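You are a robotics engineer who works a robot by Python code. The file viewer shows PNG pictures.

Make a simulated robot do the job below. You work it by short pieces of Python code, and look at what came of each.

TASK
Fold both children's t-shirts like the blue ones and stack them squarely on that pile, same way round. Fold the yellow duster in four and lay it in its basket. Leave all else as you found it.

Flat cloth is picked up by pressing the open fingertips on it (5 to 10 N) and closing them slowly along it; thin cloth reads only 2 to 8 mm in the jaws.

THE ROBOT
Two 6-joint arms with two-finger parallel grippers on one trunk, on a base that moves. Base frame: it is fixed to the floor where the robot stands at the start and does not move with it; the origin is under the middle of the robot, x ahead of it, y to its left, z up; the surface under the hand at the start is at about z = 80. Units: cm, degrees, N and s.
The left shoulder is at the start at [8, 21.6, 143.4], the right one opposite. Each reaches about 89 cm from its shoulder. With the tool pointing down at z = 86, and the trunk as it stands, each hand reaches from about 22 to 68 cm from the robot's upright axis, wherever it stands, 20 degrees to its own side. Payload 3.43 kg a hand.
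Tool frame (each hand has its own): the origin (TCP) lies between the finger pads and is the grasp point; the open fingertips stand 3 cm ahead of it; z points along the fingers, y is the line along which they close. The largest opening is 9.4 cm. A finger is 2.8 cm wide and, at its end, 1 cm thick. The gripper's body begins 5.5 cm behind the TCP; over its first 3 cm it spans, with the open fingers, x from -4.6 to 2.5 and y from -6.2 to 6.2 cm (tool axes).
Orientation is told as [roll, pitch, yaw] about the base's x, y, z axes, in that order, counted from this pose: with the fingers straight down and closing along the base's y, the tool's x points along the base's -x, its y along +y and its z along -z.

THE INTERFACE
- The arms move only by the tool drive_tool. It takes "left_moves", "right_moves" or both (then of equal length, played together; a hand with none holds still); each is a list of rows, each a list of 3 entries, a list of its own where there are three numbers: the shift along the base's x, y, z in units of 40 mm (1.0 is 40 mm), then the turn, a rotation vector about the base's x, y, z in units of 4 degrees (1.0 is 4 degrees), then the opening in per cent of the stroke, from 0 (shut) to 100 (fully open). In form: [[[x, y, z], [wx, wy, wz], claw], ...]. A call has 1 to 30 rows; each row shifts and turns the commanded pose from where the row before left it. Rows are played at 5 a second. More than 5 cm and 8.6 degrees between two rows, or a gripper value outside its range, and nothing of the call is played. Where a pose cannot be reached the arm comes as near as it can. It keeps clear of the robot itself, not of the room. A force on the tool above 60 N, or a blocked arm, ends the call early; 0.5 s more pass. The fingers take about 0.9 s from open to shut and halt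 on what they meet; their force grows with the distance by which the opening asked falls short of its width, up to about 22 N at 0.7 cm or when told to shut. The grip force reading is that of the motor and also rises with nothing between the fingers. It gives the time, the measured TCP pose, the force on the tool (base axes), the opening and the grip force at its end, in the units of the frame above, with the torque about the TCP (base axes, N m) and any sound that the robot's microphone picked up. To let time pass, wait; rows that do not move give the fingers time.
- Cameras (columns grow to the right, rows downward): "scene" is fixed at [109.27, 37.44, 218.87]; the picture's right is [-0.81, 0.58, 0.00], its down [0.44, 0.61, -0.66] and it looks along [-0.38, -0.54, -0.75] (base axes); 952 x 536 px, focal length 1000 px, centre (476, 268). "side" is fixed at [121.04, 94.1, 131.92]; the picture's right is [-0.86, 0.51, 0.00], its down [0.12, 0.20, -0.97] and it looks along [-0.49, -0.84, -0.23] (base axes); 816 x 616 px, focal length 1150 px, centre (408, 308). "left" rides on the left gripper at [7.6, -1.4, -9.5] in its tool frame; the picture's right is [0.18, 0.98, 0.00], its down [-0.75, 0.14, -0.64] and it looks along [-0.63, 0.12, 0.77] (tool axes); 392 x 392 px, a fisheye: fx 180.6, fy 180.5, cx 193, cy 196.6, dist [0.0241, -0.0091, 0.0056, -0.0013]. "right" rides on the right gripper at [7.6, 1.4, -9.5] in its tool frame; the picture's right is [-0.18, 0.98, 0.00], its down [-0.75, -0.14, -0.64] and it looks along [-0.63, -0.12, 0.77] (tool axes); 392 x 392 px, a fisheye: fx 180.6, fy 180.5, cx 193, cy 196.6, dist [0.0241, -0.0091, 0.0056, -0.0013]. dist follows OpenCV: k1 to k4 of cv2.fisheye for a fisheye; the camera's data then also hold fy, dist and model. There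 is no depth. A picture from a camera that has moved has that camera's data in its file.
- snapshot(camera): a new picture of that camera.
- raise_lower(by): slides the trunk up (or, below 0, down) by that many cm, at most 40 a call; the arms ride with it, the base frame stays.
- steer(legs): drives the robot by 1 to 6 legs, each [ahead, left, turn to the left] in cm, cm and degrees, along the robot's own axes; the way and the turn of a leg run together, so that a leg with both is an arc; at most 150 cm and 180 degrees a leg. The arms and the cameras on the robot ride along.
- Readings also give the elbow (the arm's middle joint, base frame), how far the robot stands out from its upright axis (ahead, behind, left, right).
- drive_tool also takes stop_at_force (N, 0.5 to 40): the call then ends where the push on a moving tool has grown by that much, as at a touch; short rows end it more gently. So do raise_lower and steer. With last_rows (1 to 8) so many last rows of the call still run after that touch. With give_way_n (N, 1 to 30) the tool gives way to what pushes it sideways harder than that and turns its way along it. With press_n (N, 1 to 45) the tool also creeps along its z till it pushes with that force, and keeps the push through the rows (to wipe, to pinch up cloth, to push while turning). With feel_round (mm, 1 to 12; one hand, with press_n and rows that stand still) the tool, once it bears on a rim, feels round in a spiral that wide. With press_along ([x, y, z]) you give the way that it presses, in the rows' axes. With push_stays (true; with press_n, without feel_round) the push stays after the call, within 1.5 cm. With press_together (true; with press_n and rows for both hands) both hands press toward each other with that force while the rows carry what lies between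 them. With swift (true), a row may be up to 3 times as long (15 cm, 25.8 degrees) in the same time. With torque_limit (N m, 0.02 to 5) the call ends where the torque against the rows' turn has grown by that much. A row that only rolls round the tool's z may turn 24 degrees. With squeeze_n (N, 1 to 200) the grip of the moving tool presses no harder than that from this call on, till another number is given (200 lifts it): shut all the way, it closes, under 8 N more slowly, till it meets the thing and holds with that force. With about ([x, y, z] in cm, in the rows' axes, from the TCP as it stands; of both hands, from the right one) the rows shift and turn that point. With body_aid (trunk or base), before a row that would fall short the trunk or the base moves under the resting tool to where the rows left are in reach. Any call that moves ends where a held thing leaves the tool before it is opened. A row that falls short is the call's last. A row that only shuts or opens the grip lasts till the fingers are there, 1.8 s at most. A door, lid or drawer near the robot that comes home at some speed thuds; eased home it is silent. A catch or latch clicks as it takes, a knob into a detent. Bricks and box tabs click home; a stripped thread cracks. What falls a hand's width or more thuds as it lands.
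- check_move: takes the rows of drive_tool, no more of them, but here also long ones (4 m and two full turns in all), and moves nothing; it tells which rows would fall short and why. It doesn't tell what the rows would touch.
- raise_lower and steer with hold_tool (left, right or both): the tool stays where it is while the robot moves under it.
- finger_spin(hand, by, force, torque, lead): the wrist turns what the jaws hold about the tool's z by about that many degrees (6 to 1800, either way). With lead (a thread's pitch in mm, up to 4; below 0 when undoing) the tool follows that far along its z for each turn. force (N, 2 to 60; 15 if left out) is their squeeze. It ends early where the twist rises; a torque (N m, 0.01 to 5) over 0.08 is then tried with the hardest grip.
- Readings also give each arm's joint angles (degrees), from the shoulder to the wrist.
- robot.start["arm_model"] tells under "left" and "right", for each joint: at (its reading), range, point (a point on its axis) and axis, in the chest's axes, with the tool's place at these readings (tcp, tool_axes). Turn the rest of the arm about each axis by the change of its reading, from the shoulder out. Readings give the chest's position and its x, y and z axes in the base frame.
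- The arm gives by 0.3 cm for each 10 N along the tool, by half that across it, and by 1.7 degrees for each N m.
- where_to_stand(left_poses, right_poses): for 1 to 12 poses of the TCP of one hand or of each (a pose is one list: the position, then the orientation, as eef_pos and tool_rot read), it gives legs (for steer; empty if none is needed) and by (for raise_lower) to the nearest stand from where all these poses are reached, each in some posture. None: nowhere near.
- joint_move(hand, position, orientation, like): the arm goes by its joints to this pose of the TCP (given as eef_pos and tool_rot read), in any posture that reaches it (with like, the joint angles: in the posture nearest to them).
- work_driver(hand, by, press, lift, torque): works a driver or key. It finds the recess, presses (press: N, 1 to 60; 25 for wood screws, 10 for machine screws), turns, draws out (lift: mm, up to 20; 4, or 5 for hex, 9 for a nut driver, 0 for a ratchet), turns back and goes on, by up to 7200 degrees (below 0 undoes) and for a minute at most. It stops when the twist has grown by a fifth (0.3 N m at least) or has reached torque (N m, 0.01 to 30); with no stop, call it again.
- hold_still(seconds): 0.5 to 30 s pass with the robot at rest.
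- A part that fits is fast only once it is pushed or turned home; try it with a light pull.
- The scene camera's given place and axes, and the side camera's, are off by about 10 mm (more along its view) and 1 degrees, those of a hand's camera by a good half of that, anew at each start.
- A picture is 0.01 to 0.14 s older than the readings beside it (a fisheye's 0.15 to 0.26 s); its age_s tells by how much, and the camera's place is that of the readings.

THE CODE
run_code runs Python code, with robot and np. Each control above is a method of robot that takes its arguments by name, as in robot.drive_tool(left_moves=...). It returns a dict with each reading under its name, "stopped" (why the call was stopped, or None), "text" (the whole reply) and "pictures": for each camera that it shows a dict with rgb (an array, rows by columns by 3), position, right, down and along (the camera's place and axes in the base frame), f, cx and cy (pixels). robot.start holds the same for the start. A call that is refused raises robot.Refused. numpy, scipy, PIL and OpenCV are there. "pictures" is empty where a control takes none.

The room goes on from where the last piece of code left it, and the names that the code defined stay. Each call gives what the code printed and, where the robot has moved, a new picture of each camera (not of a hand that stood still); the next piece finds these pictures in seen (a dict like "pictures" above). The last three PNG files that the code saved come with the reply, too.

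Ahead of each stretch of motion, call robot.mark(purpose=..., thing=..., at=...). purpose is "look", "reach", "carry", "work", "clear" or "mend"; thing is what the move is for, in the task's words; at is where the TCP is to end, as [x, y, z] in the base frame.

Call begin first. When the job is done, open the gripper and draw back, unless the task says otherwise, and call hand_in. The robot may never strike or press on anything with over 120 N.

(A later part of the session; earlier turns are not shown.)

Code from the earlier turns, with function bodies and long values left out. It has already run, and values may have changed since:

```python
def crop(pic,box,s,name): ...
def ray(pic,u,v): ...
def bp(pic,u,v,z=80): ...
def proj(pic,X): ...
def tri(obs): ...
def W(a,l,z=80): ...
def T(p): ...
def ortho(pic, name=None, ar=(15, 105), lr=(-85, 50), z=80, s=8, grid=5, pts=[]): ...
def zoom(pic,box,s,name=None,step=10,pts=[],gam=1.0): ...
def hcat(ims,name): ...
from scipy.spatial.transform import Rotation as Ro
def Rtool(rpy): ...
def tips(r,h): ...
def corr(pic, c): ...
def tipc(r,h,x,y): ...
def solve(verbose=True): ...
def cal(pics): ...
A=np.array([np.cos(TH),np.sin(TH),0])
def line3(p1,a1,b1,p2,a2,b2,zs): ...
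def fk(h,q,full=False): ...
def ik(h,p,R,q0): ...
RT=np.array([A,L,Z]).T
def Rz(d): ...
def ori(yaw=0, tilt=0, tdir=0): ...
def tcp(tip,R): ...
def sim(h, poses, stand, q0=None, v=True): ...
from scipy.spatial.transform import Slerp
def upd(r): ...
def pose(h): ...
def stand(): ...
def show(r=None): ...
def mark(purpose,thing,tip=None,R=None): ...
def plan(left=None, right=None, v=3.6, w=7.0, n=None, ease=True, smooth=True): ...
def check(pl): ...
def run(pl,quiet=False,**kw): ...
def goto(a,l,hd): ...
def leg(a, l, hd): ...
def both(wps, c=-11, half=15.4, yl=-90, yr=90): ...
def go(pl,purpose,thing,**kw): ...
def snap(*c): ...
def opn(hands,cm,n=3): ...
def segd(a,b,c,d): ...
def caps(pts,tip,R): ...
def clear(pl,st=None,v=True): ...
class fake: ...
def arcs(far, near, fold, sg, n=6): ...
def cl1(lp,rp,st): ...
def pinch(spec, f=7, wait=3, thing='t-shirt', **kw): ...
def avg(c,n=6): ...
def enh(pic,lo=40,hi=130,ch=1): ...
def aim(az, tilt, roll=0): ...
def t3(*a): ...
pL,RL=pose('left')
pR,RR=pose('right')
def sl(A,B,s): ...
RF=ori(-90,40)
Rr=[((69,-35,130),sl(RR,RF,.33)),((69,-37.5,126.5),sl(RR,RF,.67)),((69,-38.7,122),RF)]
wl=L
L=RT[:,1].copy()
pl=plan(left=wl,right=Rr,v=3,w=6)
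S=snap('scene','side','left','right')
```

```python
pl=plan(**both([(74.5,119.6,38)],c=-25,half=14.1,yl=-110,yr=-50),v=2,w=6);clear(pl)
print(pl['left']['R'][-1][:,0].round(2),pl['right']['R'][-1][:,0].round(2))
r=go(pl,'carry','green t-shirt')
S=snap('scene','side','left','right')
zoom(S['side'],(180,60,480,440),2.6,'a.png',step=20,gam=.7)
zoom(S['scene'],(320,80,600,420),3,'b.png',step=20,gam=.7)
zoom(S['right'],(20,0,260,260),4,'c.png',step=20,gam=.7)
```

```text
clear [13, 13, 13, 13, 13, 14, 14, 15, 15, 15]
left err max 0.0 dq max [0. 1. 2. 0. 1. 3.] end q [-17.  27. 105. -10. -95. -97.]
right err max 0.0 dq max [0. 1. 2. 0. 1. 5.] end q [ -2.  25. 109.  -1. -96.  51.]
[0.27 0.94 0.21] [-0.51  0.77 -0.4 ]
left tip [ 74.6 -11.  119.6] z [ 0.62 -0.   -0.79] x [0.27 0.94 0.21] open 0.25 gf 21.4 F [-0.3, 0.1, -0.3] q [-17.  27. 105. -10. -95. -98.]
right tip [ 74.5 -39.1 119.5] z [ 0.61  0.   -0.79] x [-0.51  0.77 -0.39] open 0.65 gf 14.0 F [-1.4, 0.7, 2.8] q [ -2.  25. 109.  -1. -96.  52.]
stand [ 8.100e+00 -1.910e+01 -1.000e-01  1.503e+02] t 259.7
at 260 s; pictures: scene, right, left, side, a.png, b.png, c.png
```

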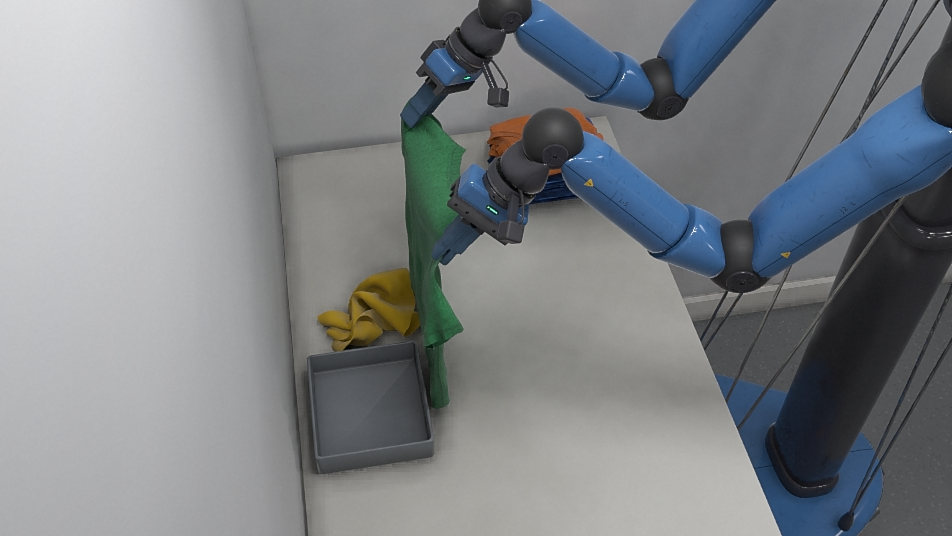

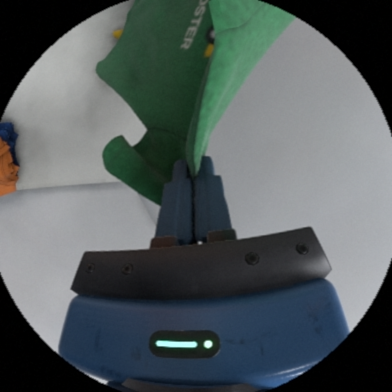

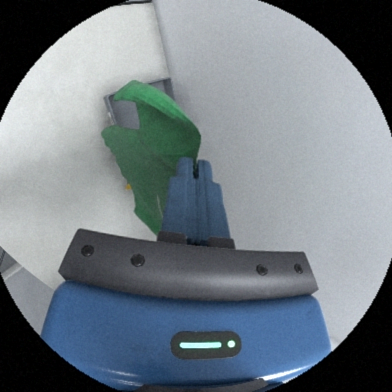

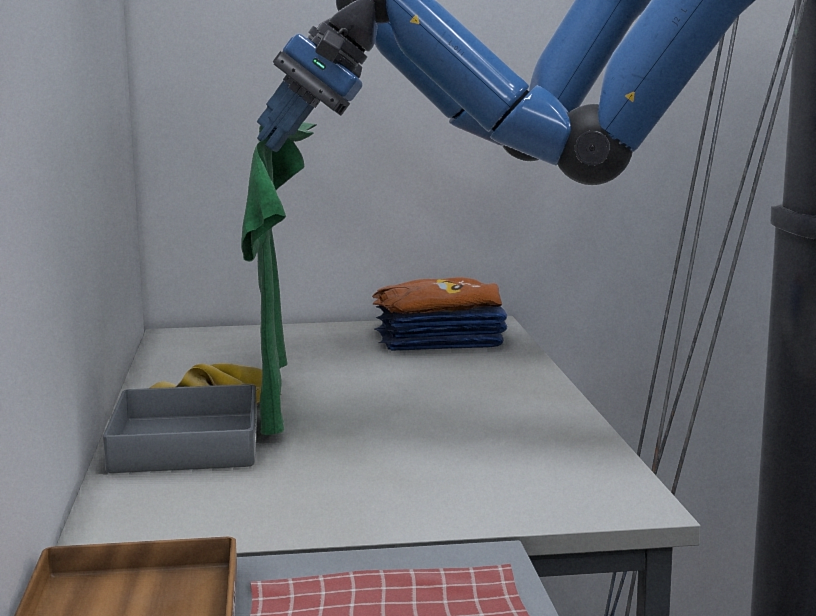

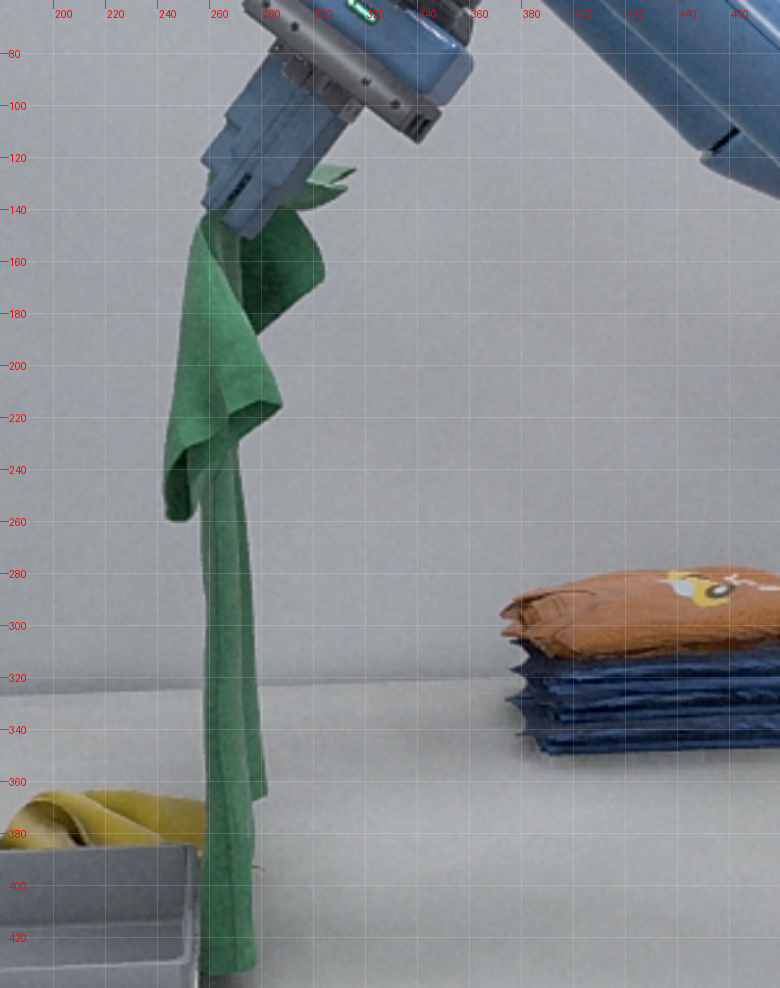

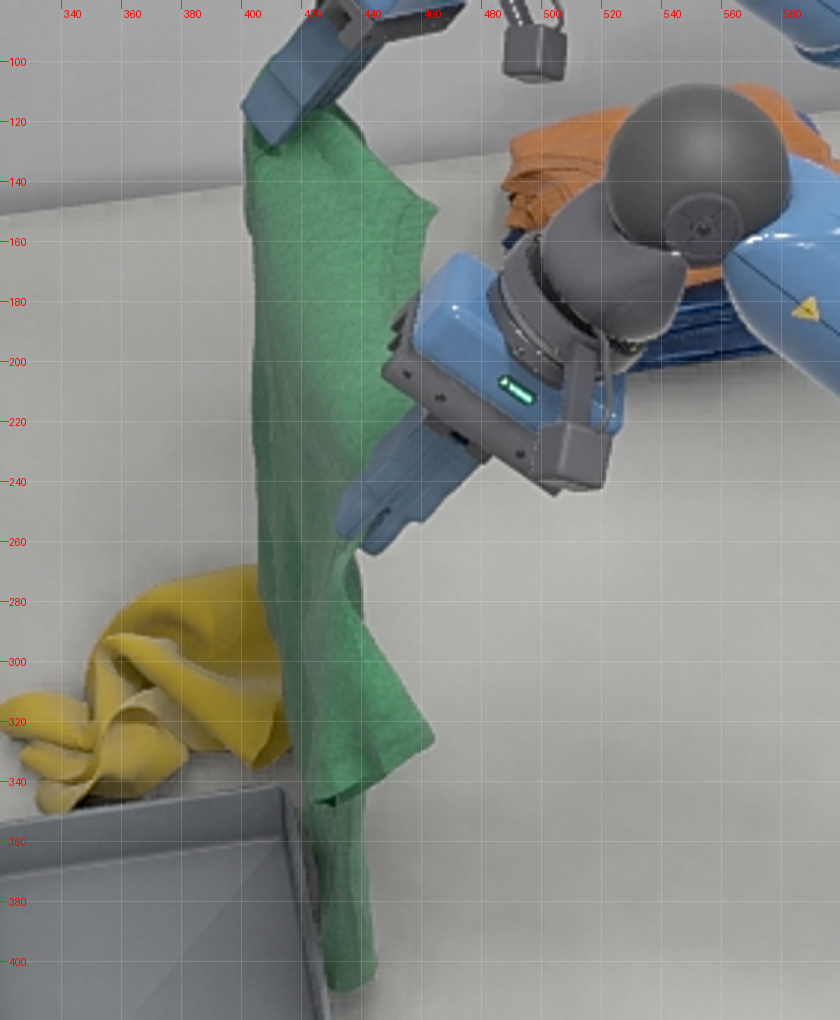

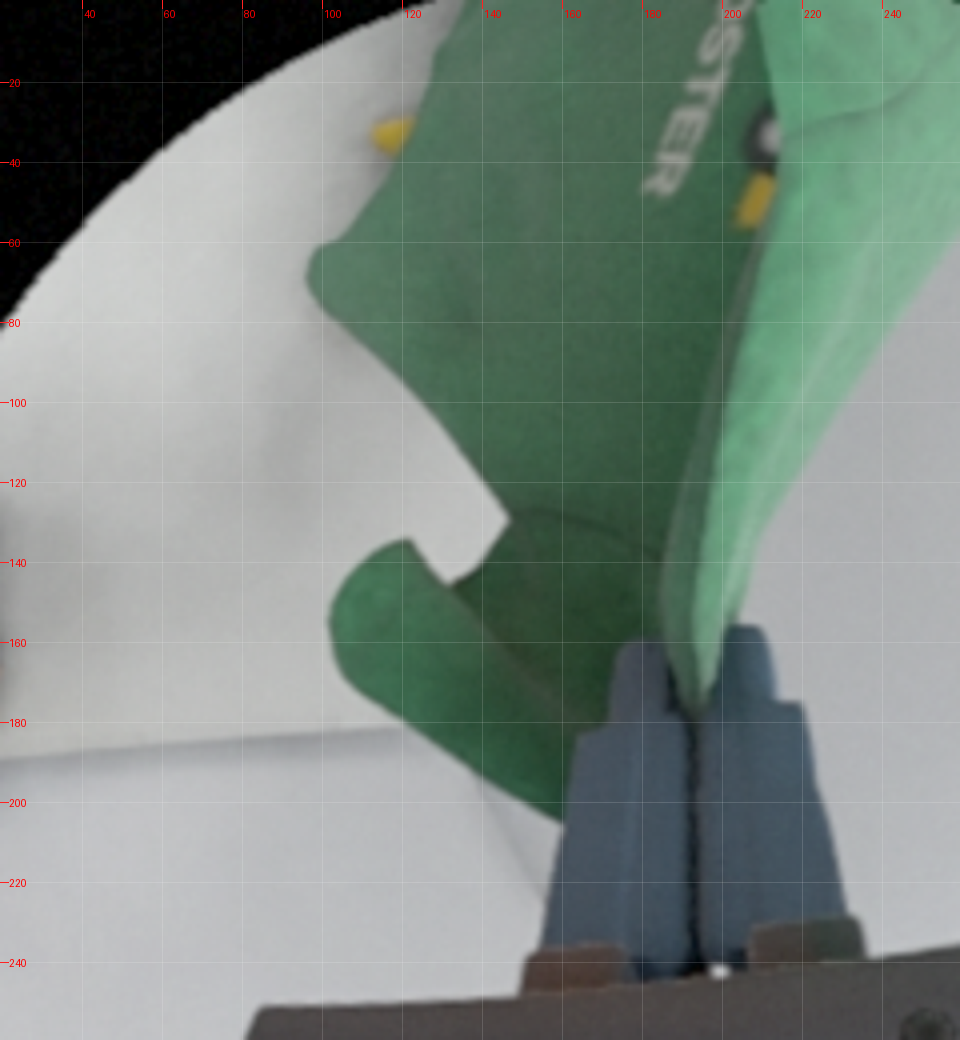

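```python
print('hem R',t3((S['right'],97,68),(S['side'],282,365)),t3((S['right'],102,61),(S['side'],278,367)))
print('hem L',t3((S['scene'],441,406),(S['side'],276,432)),t3((S['scene'],433,409),(S['side'],262,434)))
print('cuff R',t3((S['right'],121,134),(S['side'],304,166)),t3((S['right'],103,152),(S['side'],304,166)))
print('cuff R low',t3((S['right'],131,146),(S['side'],277,188)))
print('cuff L top',t3((S['scene'],464,326),(S['side'],287,215)))
print('collar R',t3((S['scene'],465,149),(S['side'],316,124)),t3((S['scene'],465,149),(S['side'],313,131)))
print('duster tip',t3((S['right'],112,33),(S['side'],281,393)))
```

```text
hem R (array([ 73.3, -40.4,  82.7]), ([array([-0.3, -0.1]), array([-0.4, -0.1])],)) (array([ 73.9, -38.5,  82.9]), ([array([-0.,  0.]), array([0., 0.])],))
hem L (array([ 74.8, -12.1,  81.5]), ([array([ 1.5, -0.4]), array([-1.8,  0.3])],)) (array([ 76.4, -11.8,  81.5]), ([array([ 0.1, -0. ]), array([-0.,  0.])],))
cuff R (array([ 69.5, -39.5, 114. ]), ([array([-6.7, -2.8]), array([-3.6, -1.8])],)) (array([ 69.1, -41.9, 113.5]), ([array([-1.7, -0.6]), array([-1. , -0.4])],))
cuff R low (array([ 73.4, -43.1, 110.2]), ([array([-2.9, -1.3]), array([-2. , -1.3])],))
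cuff L top (array([ 72.2,  -4.5, 111.6]), ([array([-0.1,  0. ]), array([0.3, 0. ])],))
collar R (array([ 67.4, -29.7, 120.5]), ([array([-0.1, -0. ]), array([0.2, 0.1])],)) (array([ 67.5, -30.7, 119.5]), ([array([-2. ,  0.4]), array([ 2.2, -0.3])],))
duster tip (array([ 73.8, -31.8,  80.8]), ([array([-0.8, -0.3]), array([-1.2, -0.2])],))
at 260 s; pictures: none, as the robot has not moved
```

```python
wl=[((70.5,-11.2,117.6),ori(-110,40)),((62,-11.8,110.5),aim(-4,41,-106)),((52,-12.6,99.5),aim(-8,41,-102)),((45,-12.8,92),aim(-12,39,-98))]
wr=[((71,-39.4,117.2),ori(-50,40)),((62.8,-40,110),ori(-50,43)),((53,-40.8,99),ori(-50,46)),((46,-41,91.8),ori(-50,48))]
wl2=[((39,-11,85),aim(-15,34,-95)),((36.3,-10.6,82.6),aim(-15,32,-90))]
wr2=[((40,-39.2,85.3),ori(-52,48)),((37.5,-38.8,83),ori(-60,46))]
pl=plan(left=wl+wl2,right=wr+wr2,v=2.4);clear(pl);check(pl)
pl=plan(left=wl,right=wr,v=2.4)
r=go(pl,'carry','green t-shirt')
S=snap('scene','side','left','right')
zoom(S['side'],(240,240,600,480),3,'a.png',step=20,gam=.7)
zoom(S['scene'],(400,130,740,430),3,'b.png',step=20,gam=.7)
zoom(S['right'],(20,0,280,260),4,'c.png',step=20,gam=.7)
```

```text
clear [15, 15, 15, 15, 16, 16, 16, 16, 16, 16, 16, 16, 17, 17, 17, 17, 17, 17, 17, 17, 17, 17, 17, 17, 17]
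left err max 0.0 dq max [3. 4. 3. 2. 3. 7.] end q [-50. -31. 100. -26. -45. -40.]
right err max 0.0 dq max [ 6.  4.  3. 16.  5. 22.] end q [-22. -39.  96. -51. -21. 125.]
24 rows: every row is in reach
left tip [ 44.9 -12.8  92. ] z [ 0.61 -0.13 -0.78] x [0.31 0.95 0.09] open 0.25 gf 21.7 F [1.4, -0.2, 0.5] q [-40. -26. 112. -22. -53. -62.]
right tip [ 46.  -41.   91.9] z [ 0.75 -0.   -0.67] x [-0.43  0.77 -0.48] open 0.65 gf 13.6 F [-0.6, -0.4, 3.1] q [  1. -35. 112.   1. -28.  48.]
stand [ 8.000e+00 -1.910e+01 -1.000e-01  1.503e+02] t 265.1
at 265 s; pictures: scene, right, left, side, a.png, b.png, c.png
```

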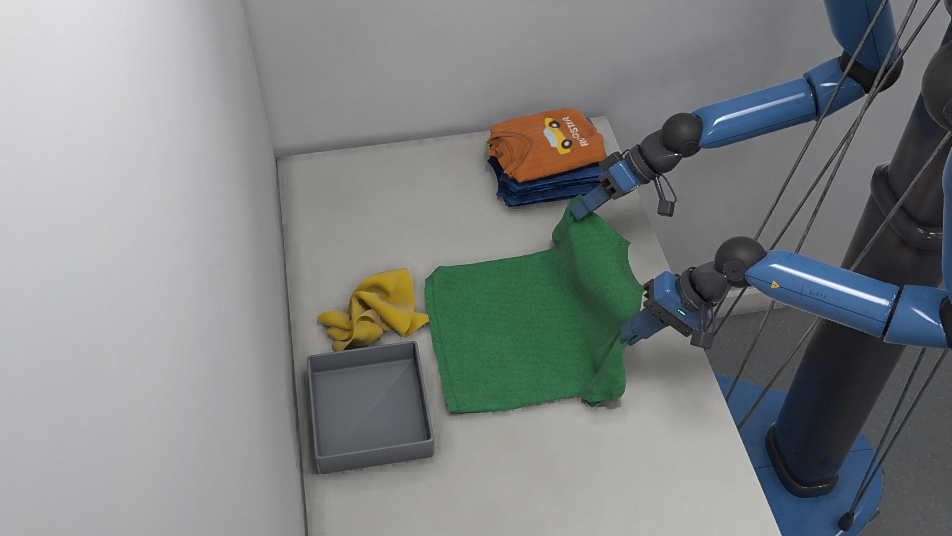

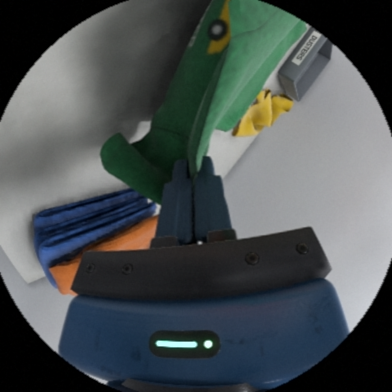

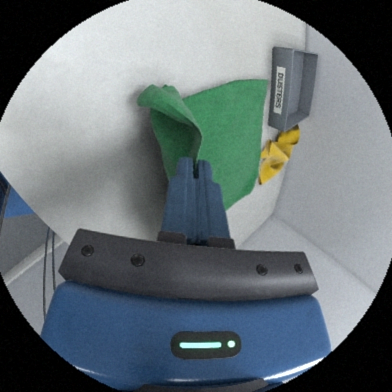

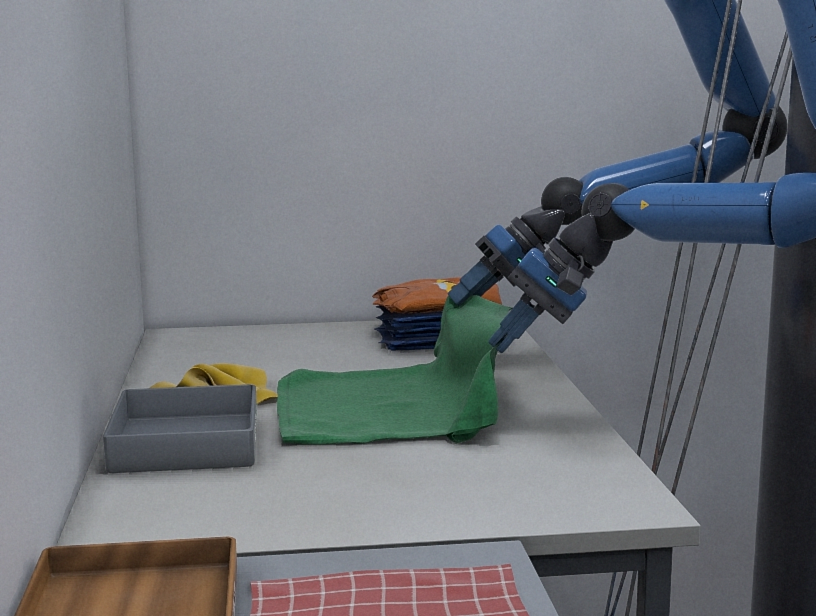

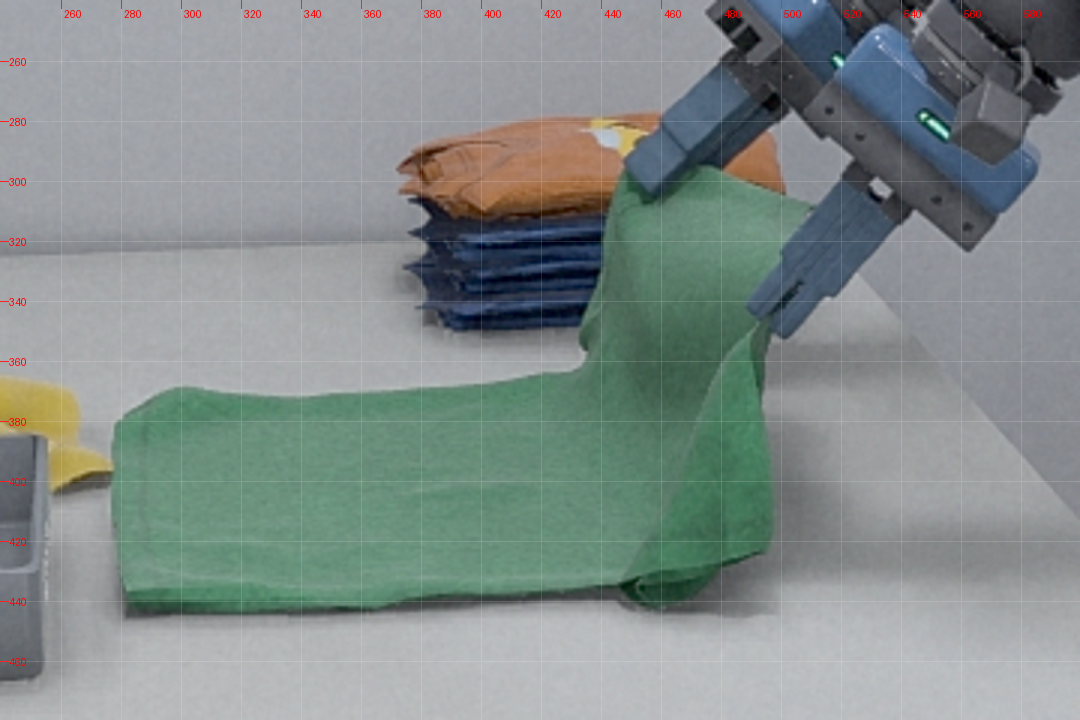

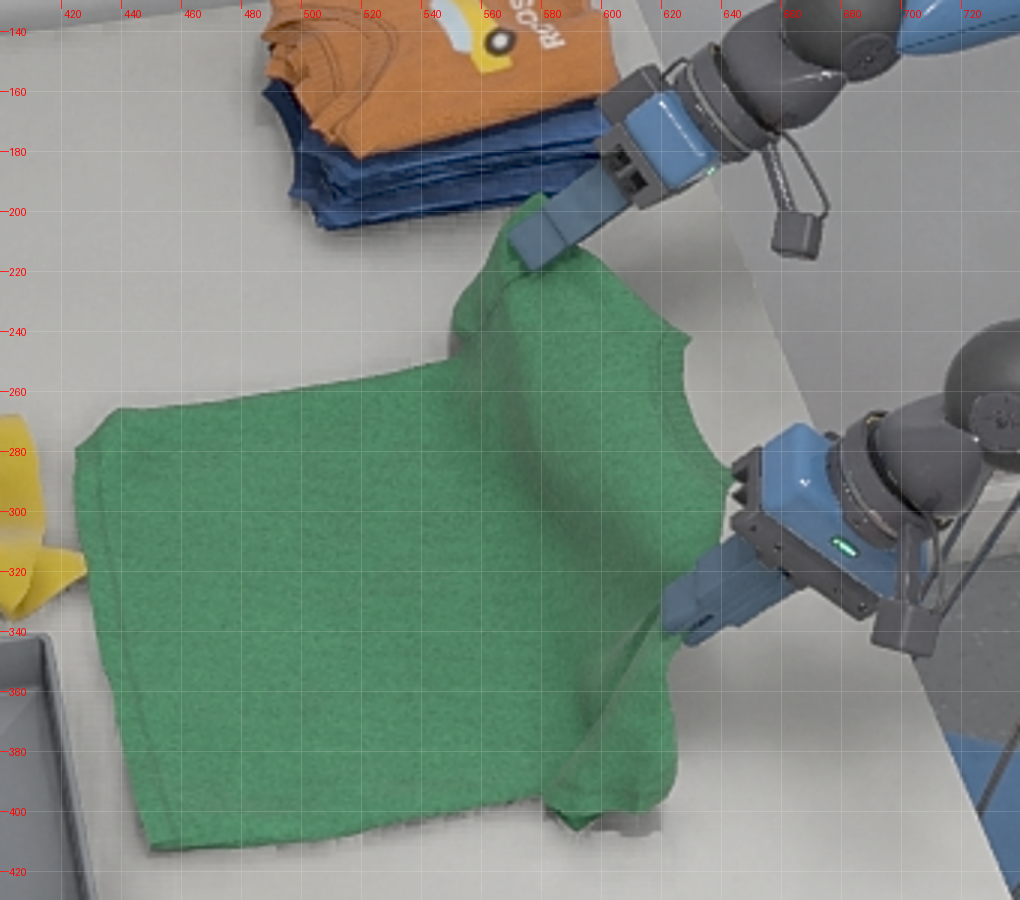

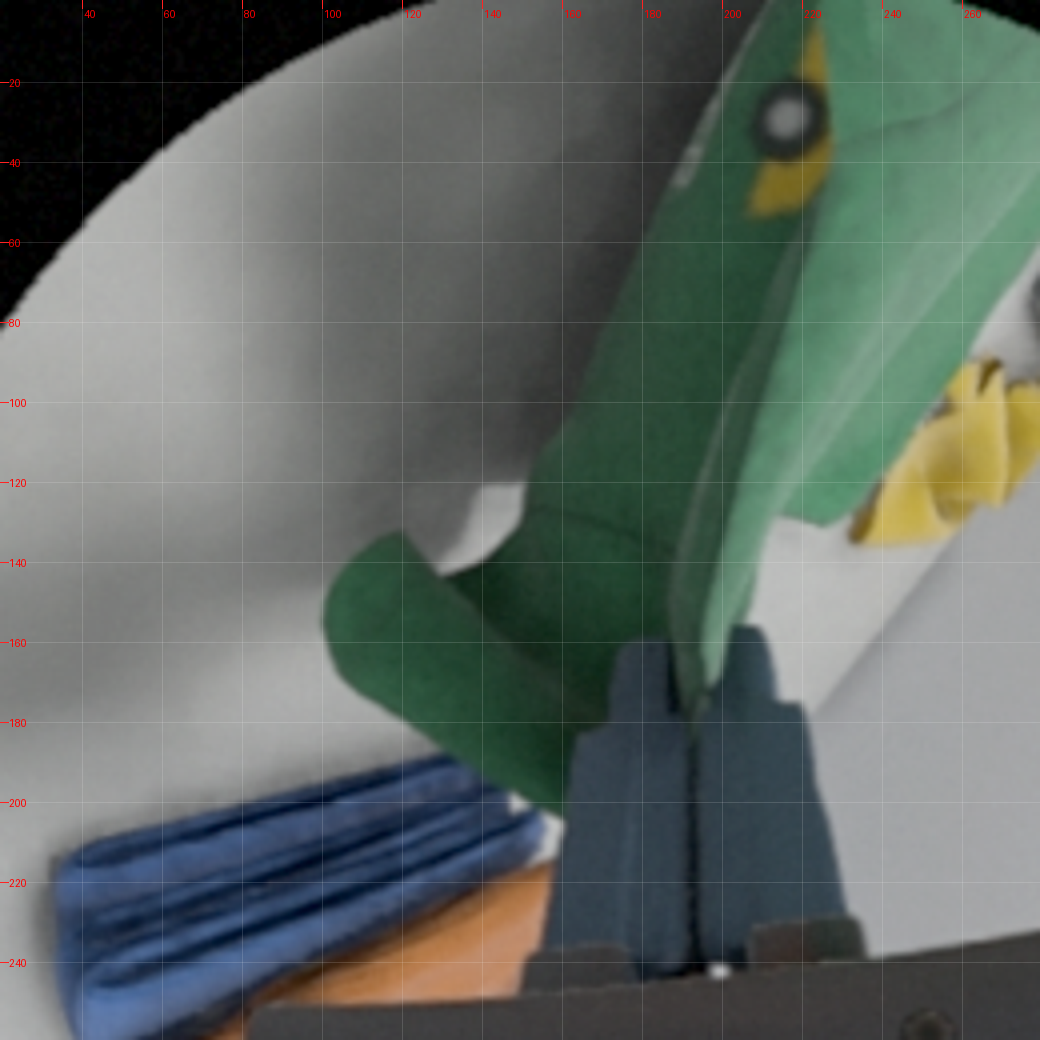

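```python
wl=[((41.5,-15.5,87.5),aim(-18,35,-98)),((39.5,-17.3,84),aim(-23,32,-88)),((38,-16,83),aim(-23,31,-80)),((36.3,-13.8,82.5),aim(-21,30,-74))]
wr=[((43.5,-43.3,92.5),ori(-46,47)),((41.5,-44.6,90),ori(-44,46)),((39.5,-43.6,86),ori(-46,44)),((37.3,-41.7,82.8),ori(-56,40))]
pl=plan(left=wl,right=wr,v=1.8);clear(pl)
print(np.linalg.norm(pl['left']['tips']-pl['right']['tips'],axis=1).round(1), pl['left']['R'][-1][:,0].round(2))
r=go(pl,'carry','green t-shirt')
S=snap('scene','side','left','right')
zoom(S['side'],(240,240,640,480),3,'a.png',step=20,gam=.7)
zoom(S['scene'],(400,130,760,440),3,'b.png',step=20,gam=.7)
zoom(S['right'],(20,0,280,260),4,'c.png',step=20,gam=.7)
```

```text
clear [17, 17, 17, 17, 17, 17, 17, 17, 18, 18, 18, 17, 17, 17]
left err max 0.0 dq max [2. 1. 3. 1. 1. 4.] end q [-52. -28.  99. -21. -47. -32.]
right err max 0.0 dq max [ 5.  1.  3.  7.  2. 13.] end q [  9. -38.  99.  16. -22.  34.]
[28.2 28.2 28.2 28.2 28.3 28.3 28.2 28.  27.9 27.8 27.8 27.8 27.9 27.9] [ 0.12  0.98 -0.14]
NOT RUN right hand would fall short: row 5, 6, 7 (row 5: the arm would meet the robot's body; short by 0.7 cm and 1.0 degrees; another posture of the arm reaches the last pose; with body_aid the robot looks for a place from which the rows are in reach)
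Traceback (most recent call last):
  File "code100", line 5, in <module>
    r=go(pl,'carry','green t-shirt')
  File "code14", line 6, in go
    if not t['text'].startswith('every row is in reach'): print('NOT RUN',t['text']);raise SystemError('unreachable')
                                                                                     ^^^^^^^^^^^^^^^^^^^^^^^^^^^^^^^^
SystemError: unreachable
at 266 s; pictures: scene, side
```

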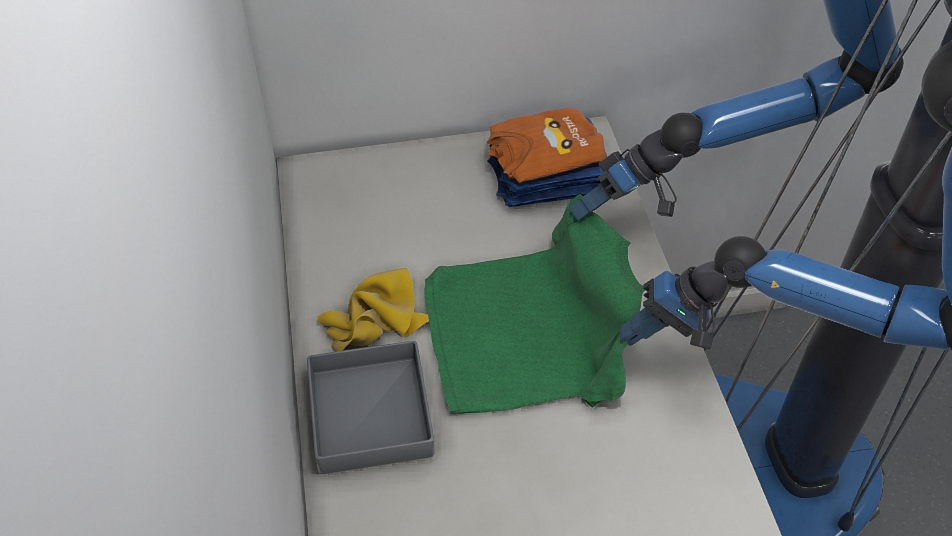

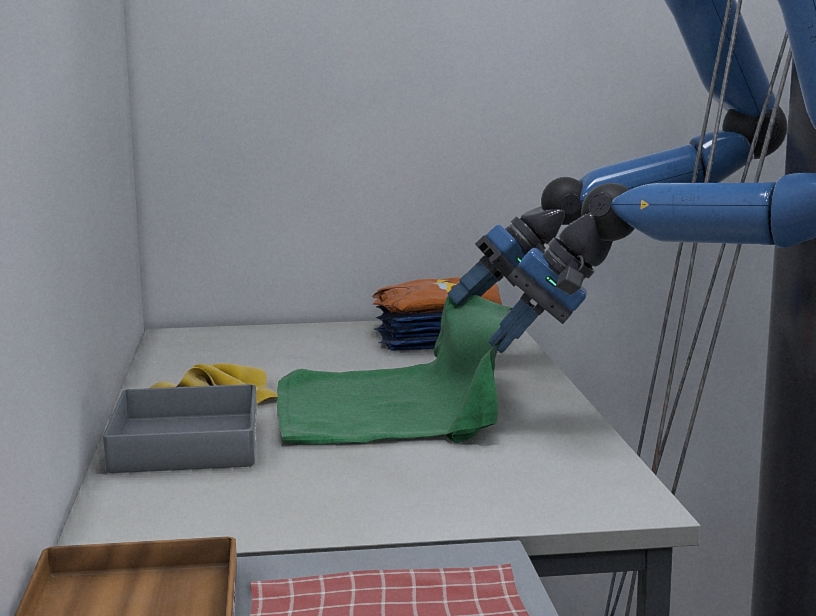

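```python
wr=[((43.5,-43.3,92.5),aim(-8,45,-44)),((41.5,-44.6,90),aim(-13,43,-40)),((39.5,-43.6,86),aim(-11,41,-44)),((37.3,-41.7,82.8),aim(-5,38,-56))]
pl=plan(left=wl,right=wr,v=1.8);clear(pl)
r=go(pl,'carry','green t-shirt')
S=snap('scene','side','left','right')
zoom(S['side'],(240,240,640,480),3,'a.png',step=20,gam=.7)
zoom(S['scene'],(400,130,760,440),3,'b.png',step=20,gam=.7)
zoom(S['right'],(20,0,280,260),4,'c.png',step=20,gam=.7)
```

```text
clear [17, 17, 16, 16, 15, 15, 15, 15, 15, 15, 15, 16, 16, 16]
left err max 0.0 dq max [2. 1. 3. 1. 1. 4.] end q [-52. -28.  99. -21. -47. -32.]
right err max 0.0 dq max [1. 1. 3. 4. 2. 4.] end q [ -2. -38. 100. -10. -25.  71.]
left tip [ 36.4 -13.8  82.5] z [ 0.47 -0.17 -0.87] x [ 0.12  0.98 -0.13] open 0.25 gf 22.1 F [0.1, -1.2, 0.7] q [-52. -28.  99. -21. -47. -32.]
right tip [ 37.3 -41.7  82.8] z [ 0.61 -0.05 -0.79] x [-0.37  0.87 -0.34] open 0.65 gf 13.9 F [-0.3, -0.2, 3.0] q [ -1. -38. 100.  -8. -24.  68.]
stand [ 8.000e+00 -1.910e+01 -1.000e-01  1.503e+02] t 269.1
at 269 s; pictures: scene, right, left, side, a.png, b.png, c.png
```

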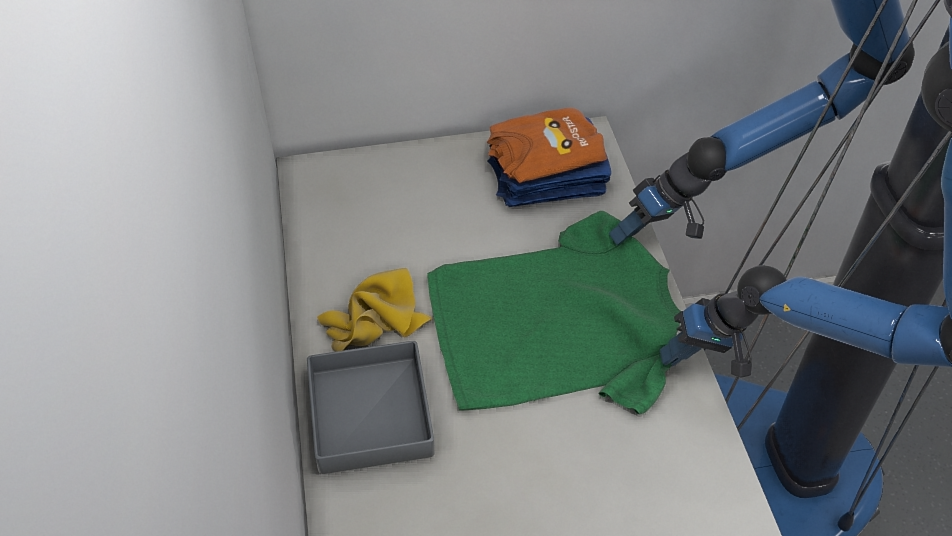

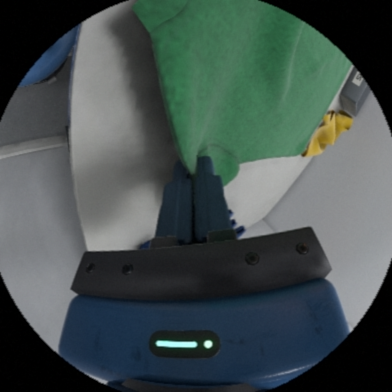

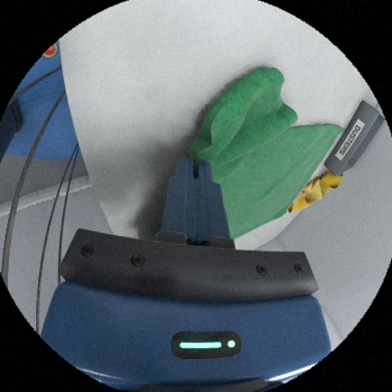

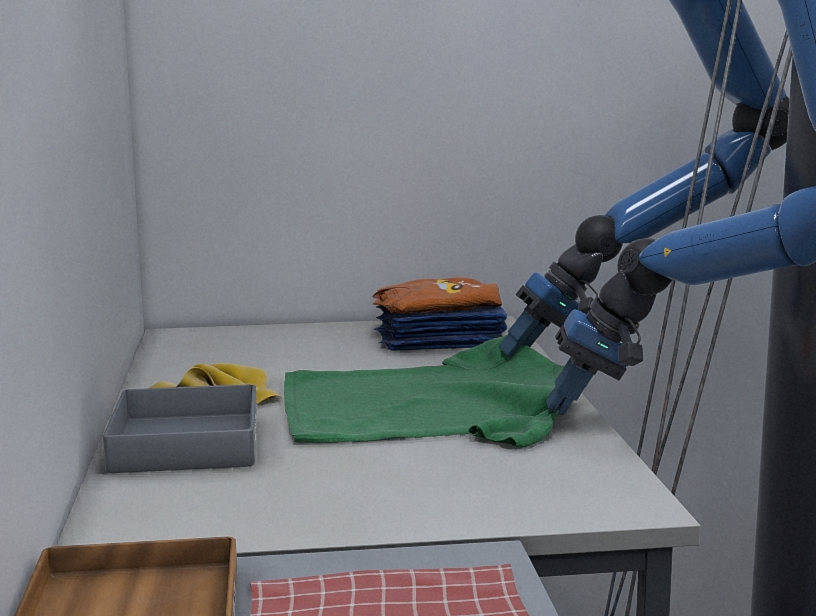

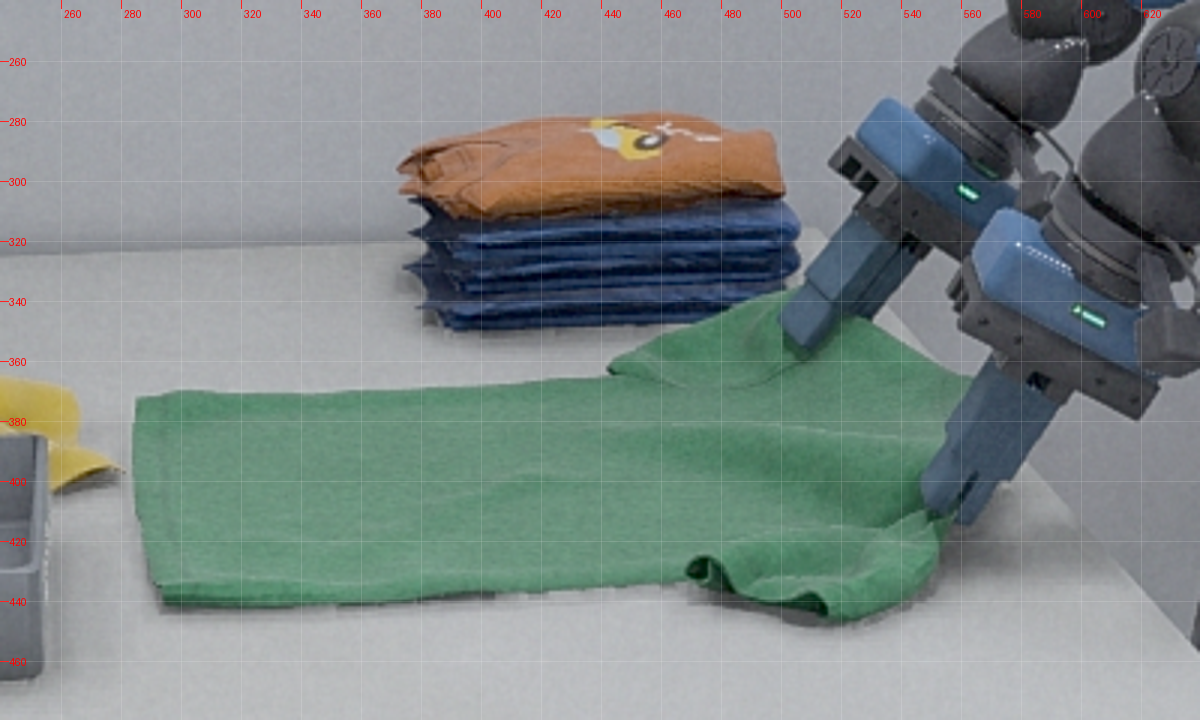

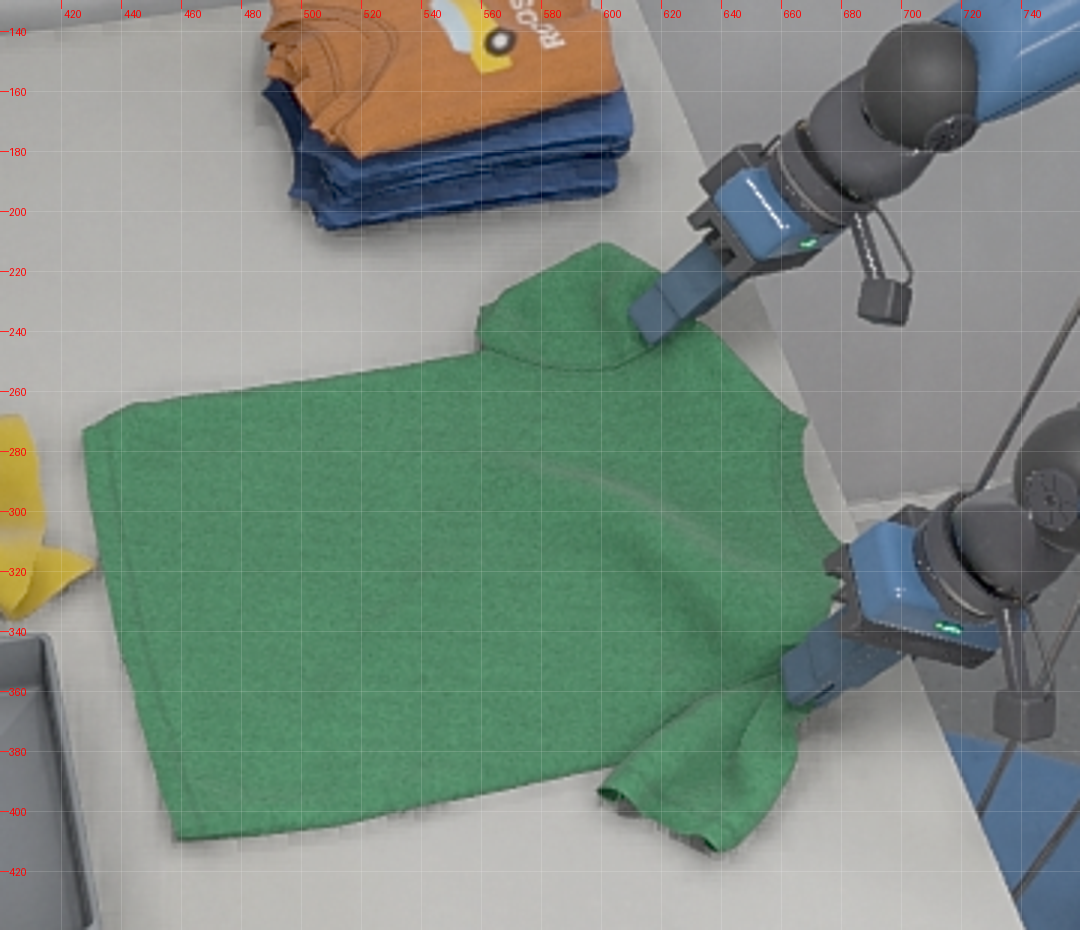

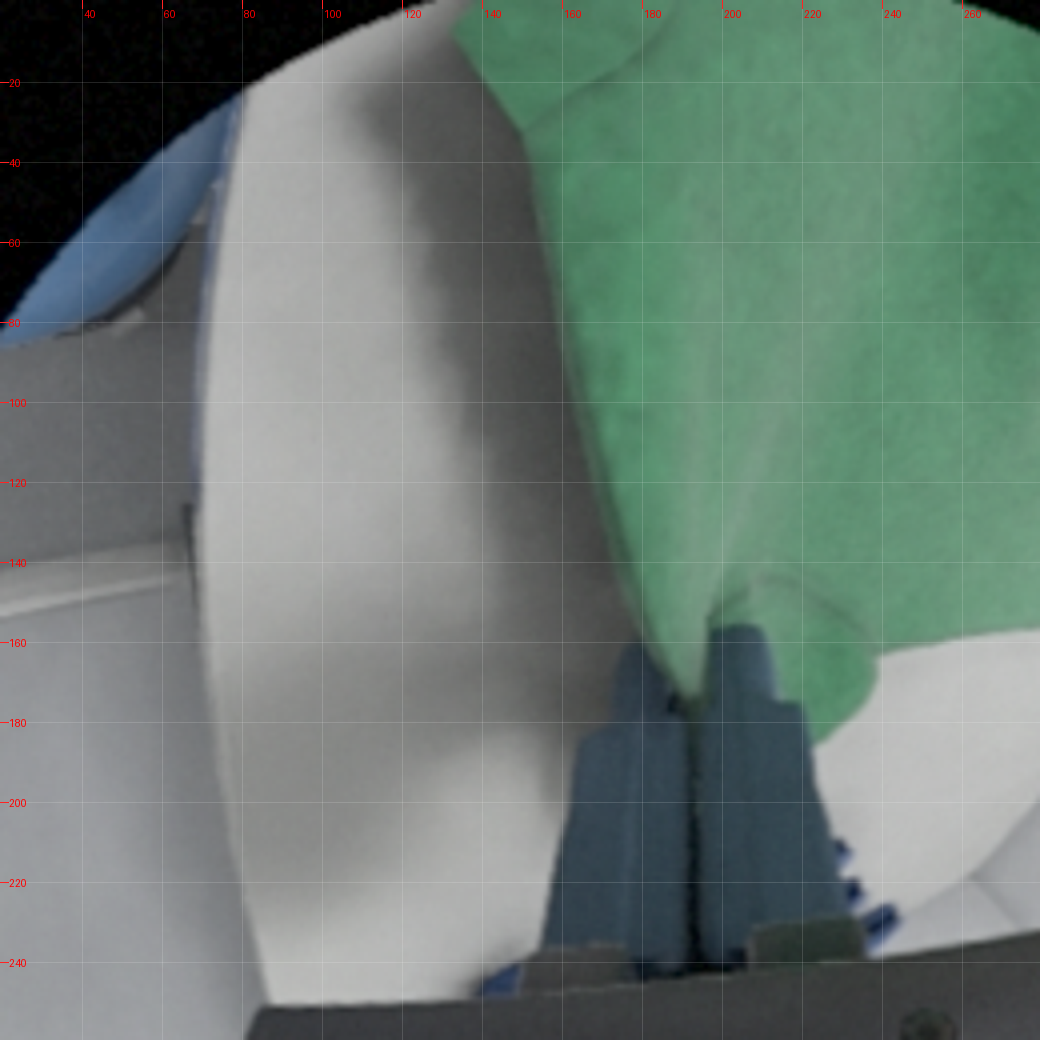

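```python
pL,RL=pose('left');pR,RR=pose('right')
mark('clear','green t-shirt',pL,RL);opn(['left','right'],2.4,3)
pl=plan(left=[(pL-3.5*RL[:,2],RL,2.6),((38,-6,96),aim(-15,20,-50),3.2),((42,2,106),ori(-15,10),3.6)],right=[(pR-3.5*RR[:,2],RR,2.6),((41,-42,96),aim(0,25,-35),3.2),((49,-41,107),ori(0,15),3.6)]);clear(pl)
r=go(pl,'clear','green t-shirt',quiet=True)
p,R=pose('left');mark('reach','green t-shirt',p-[0,0,15],R);r=upd(robot.raise_lower(by=-15));show(r)
S=snap('scene','side','left','right')
ortho(S['scene'],'a.png',z=80.4,ar=(24,80),lr=(-58,4),s=16)
zoom(S['side'],(240,300,640,480),3,'b.png',step=20,gam=.7)
```

```text
clear [16, 16, 16, 18, 19, 21, 23, 25, 26, 27, 27, 28, 28, 29, 29, 29]
left err max 0.0 dq max [8. 3. 6. 4. 6. 4.] end q [  -1.  -16.  140.   -0. -114.  -14.]
right err max 0.0 dq max [ 5.  4.  6.  8. 10. 16.] end q [   1.   -7.  133.    0. -111.   -1.]
left tip [42.   2.  91.1] z [ 0.18 -0.   -0.98] x [-0.95  0.25 -0.17] open 3.47 gf 0.0 F [0.3, -0.5, 0.4] q [  -1.  -16.  140.   -0. -114.  -14.]
right tip [ 49.1 -41.   92.1] z [ 0.26  0.   -0.97] x [-0.97  0.   -0.26] open 3.44 gf 0.1 F [-0.4, 1.0, 1.2] q [   1.   -7.  133.    0. -111.   -0.]
stand [ 8.000e+00 -1.910e+01 -1.000e-01  1.354e+02] t 276.4
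at 276 s; pictures: scene, right, left, side, a.png, b.png
```

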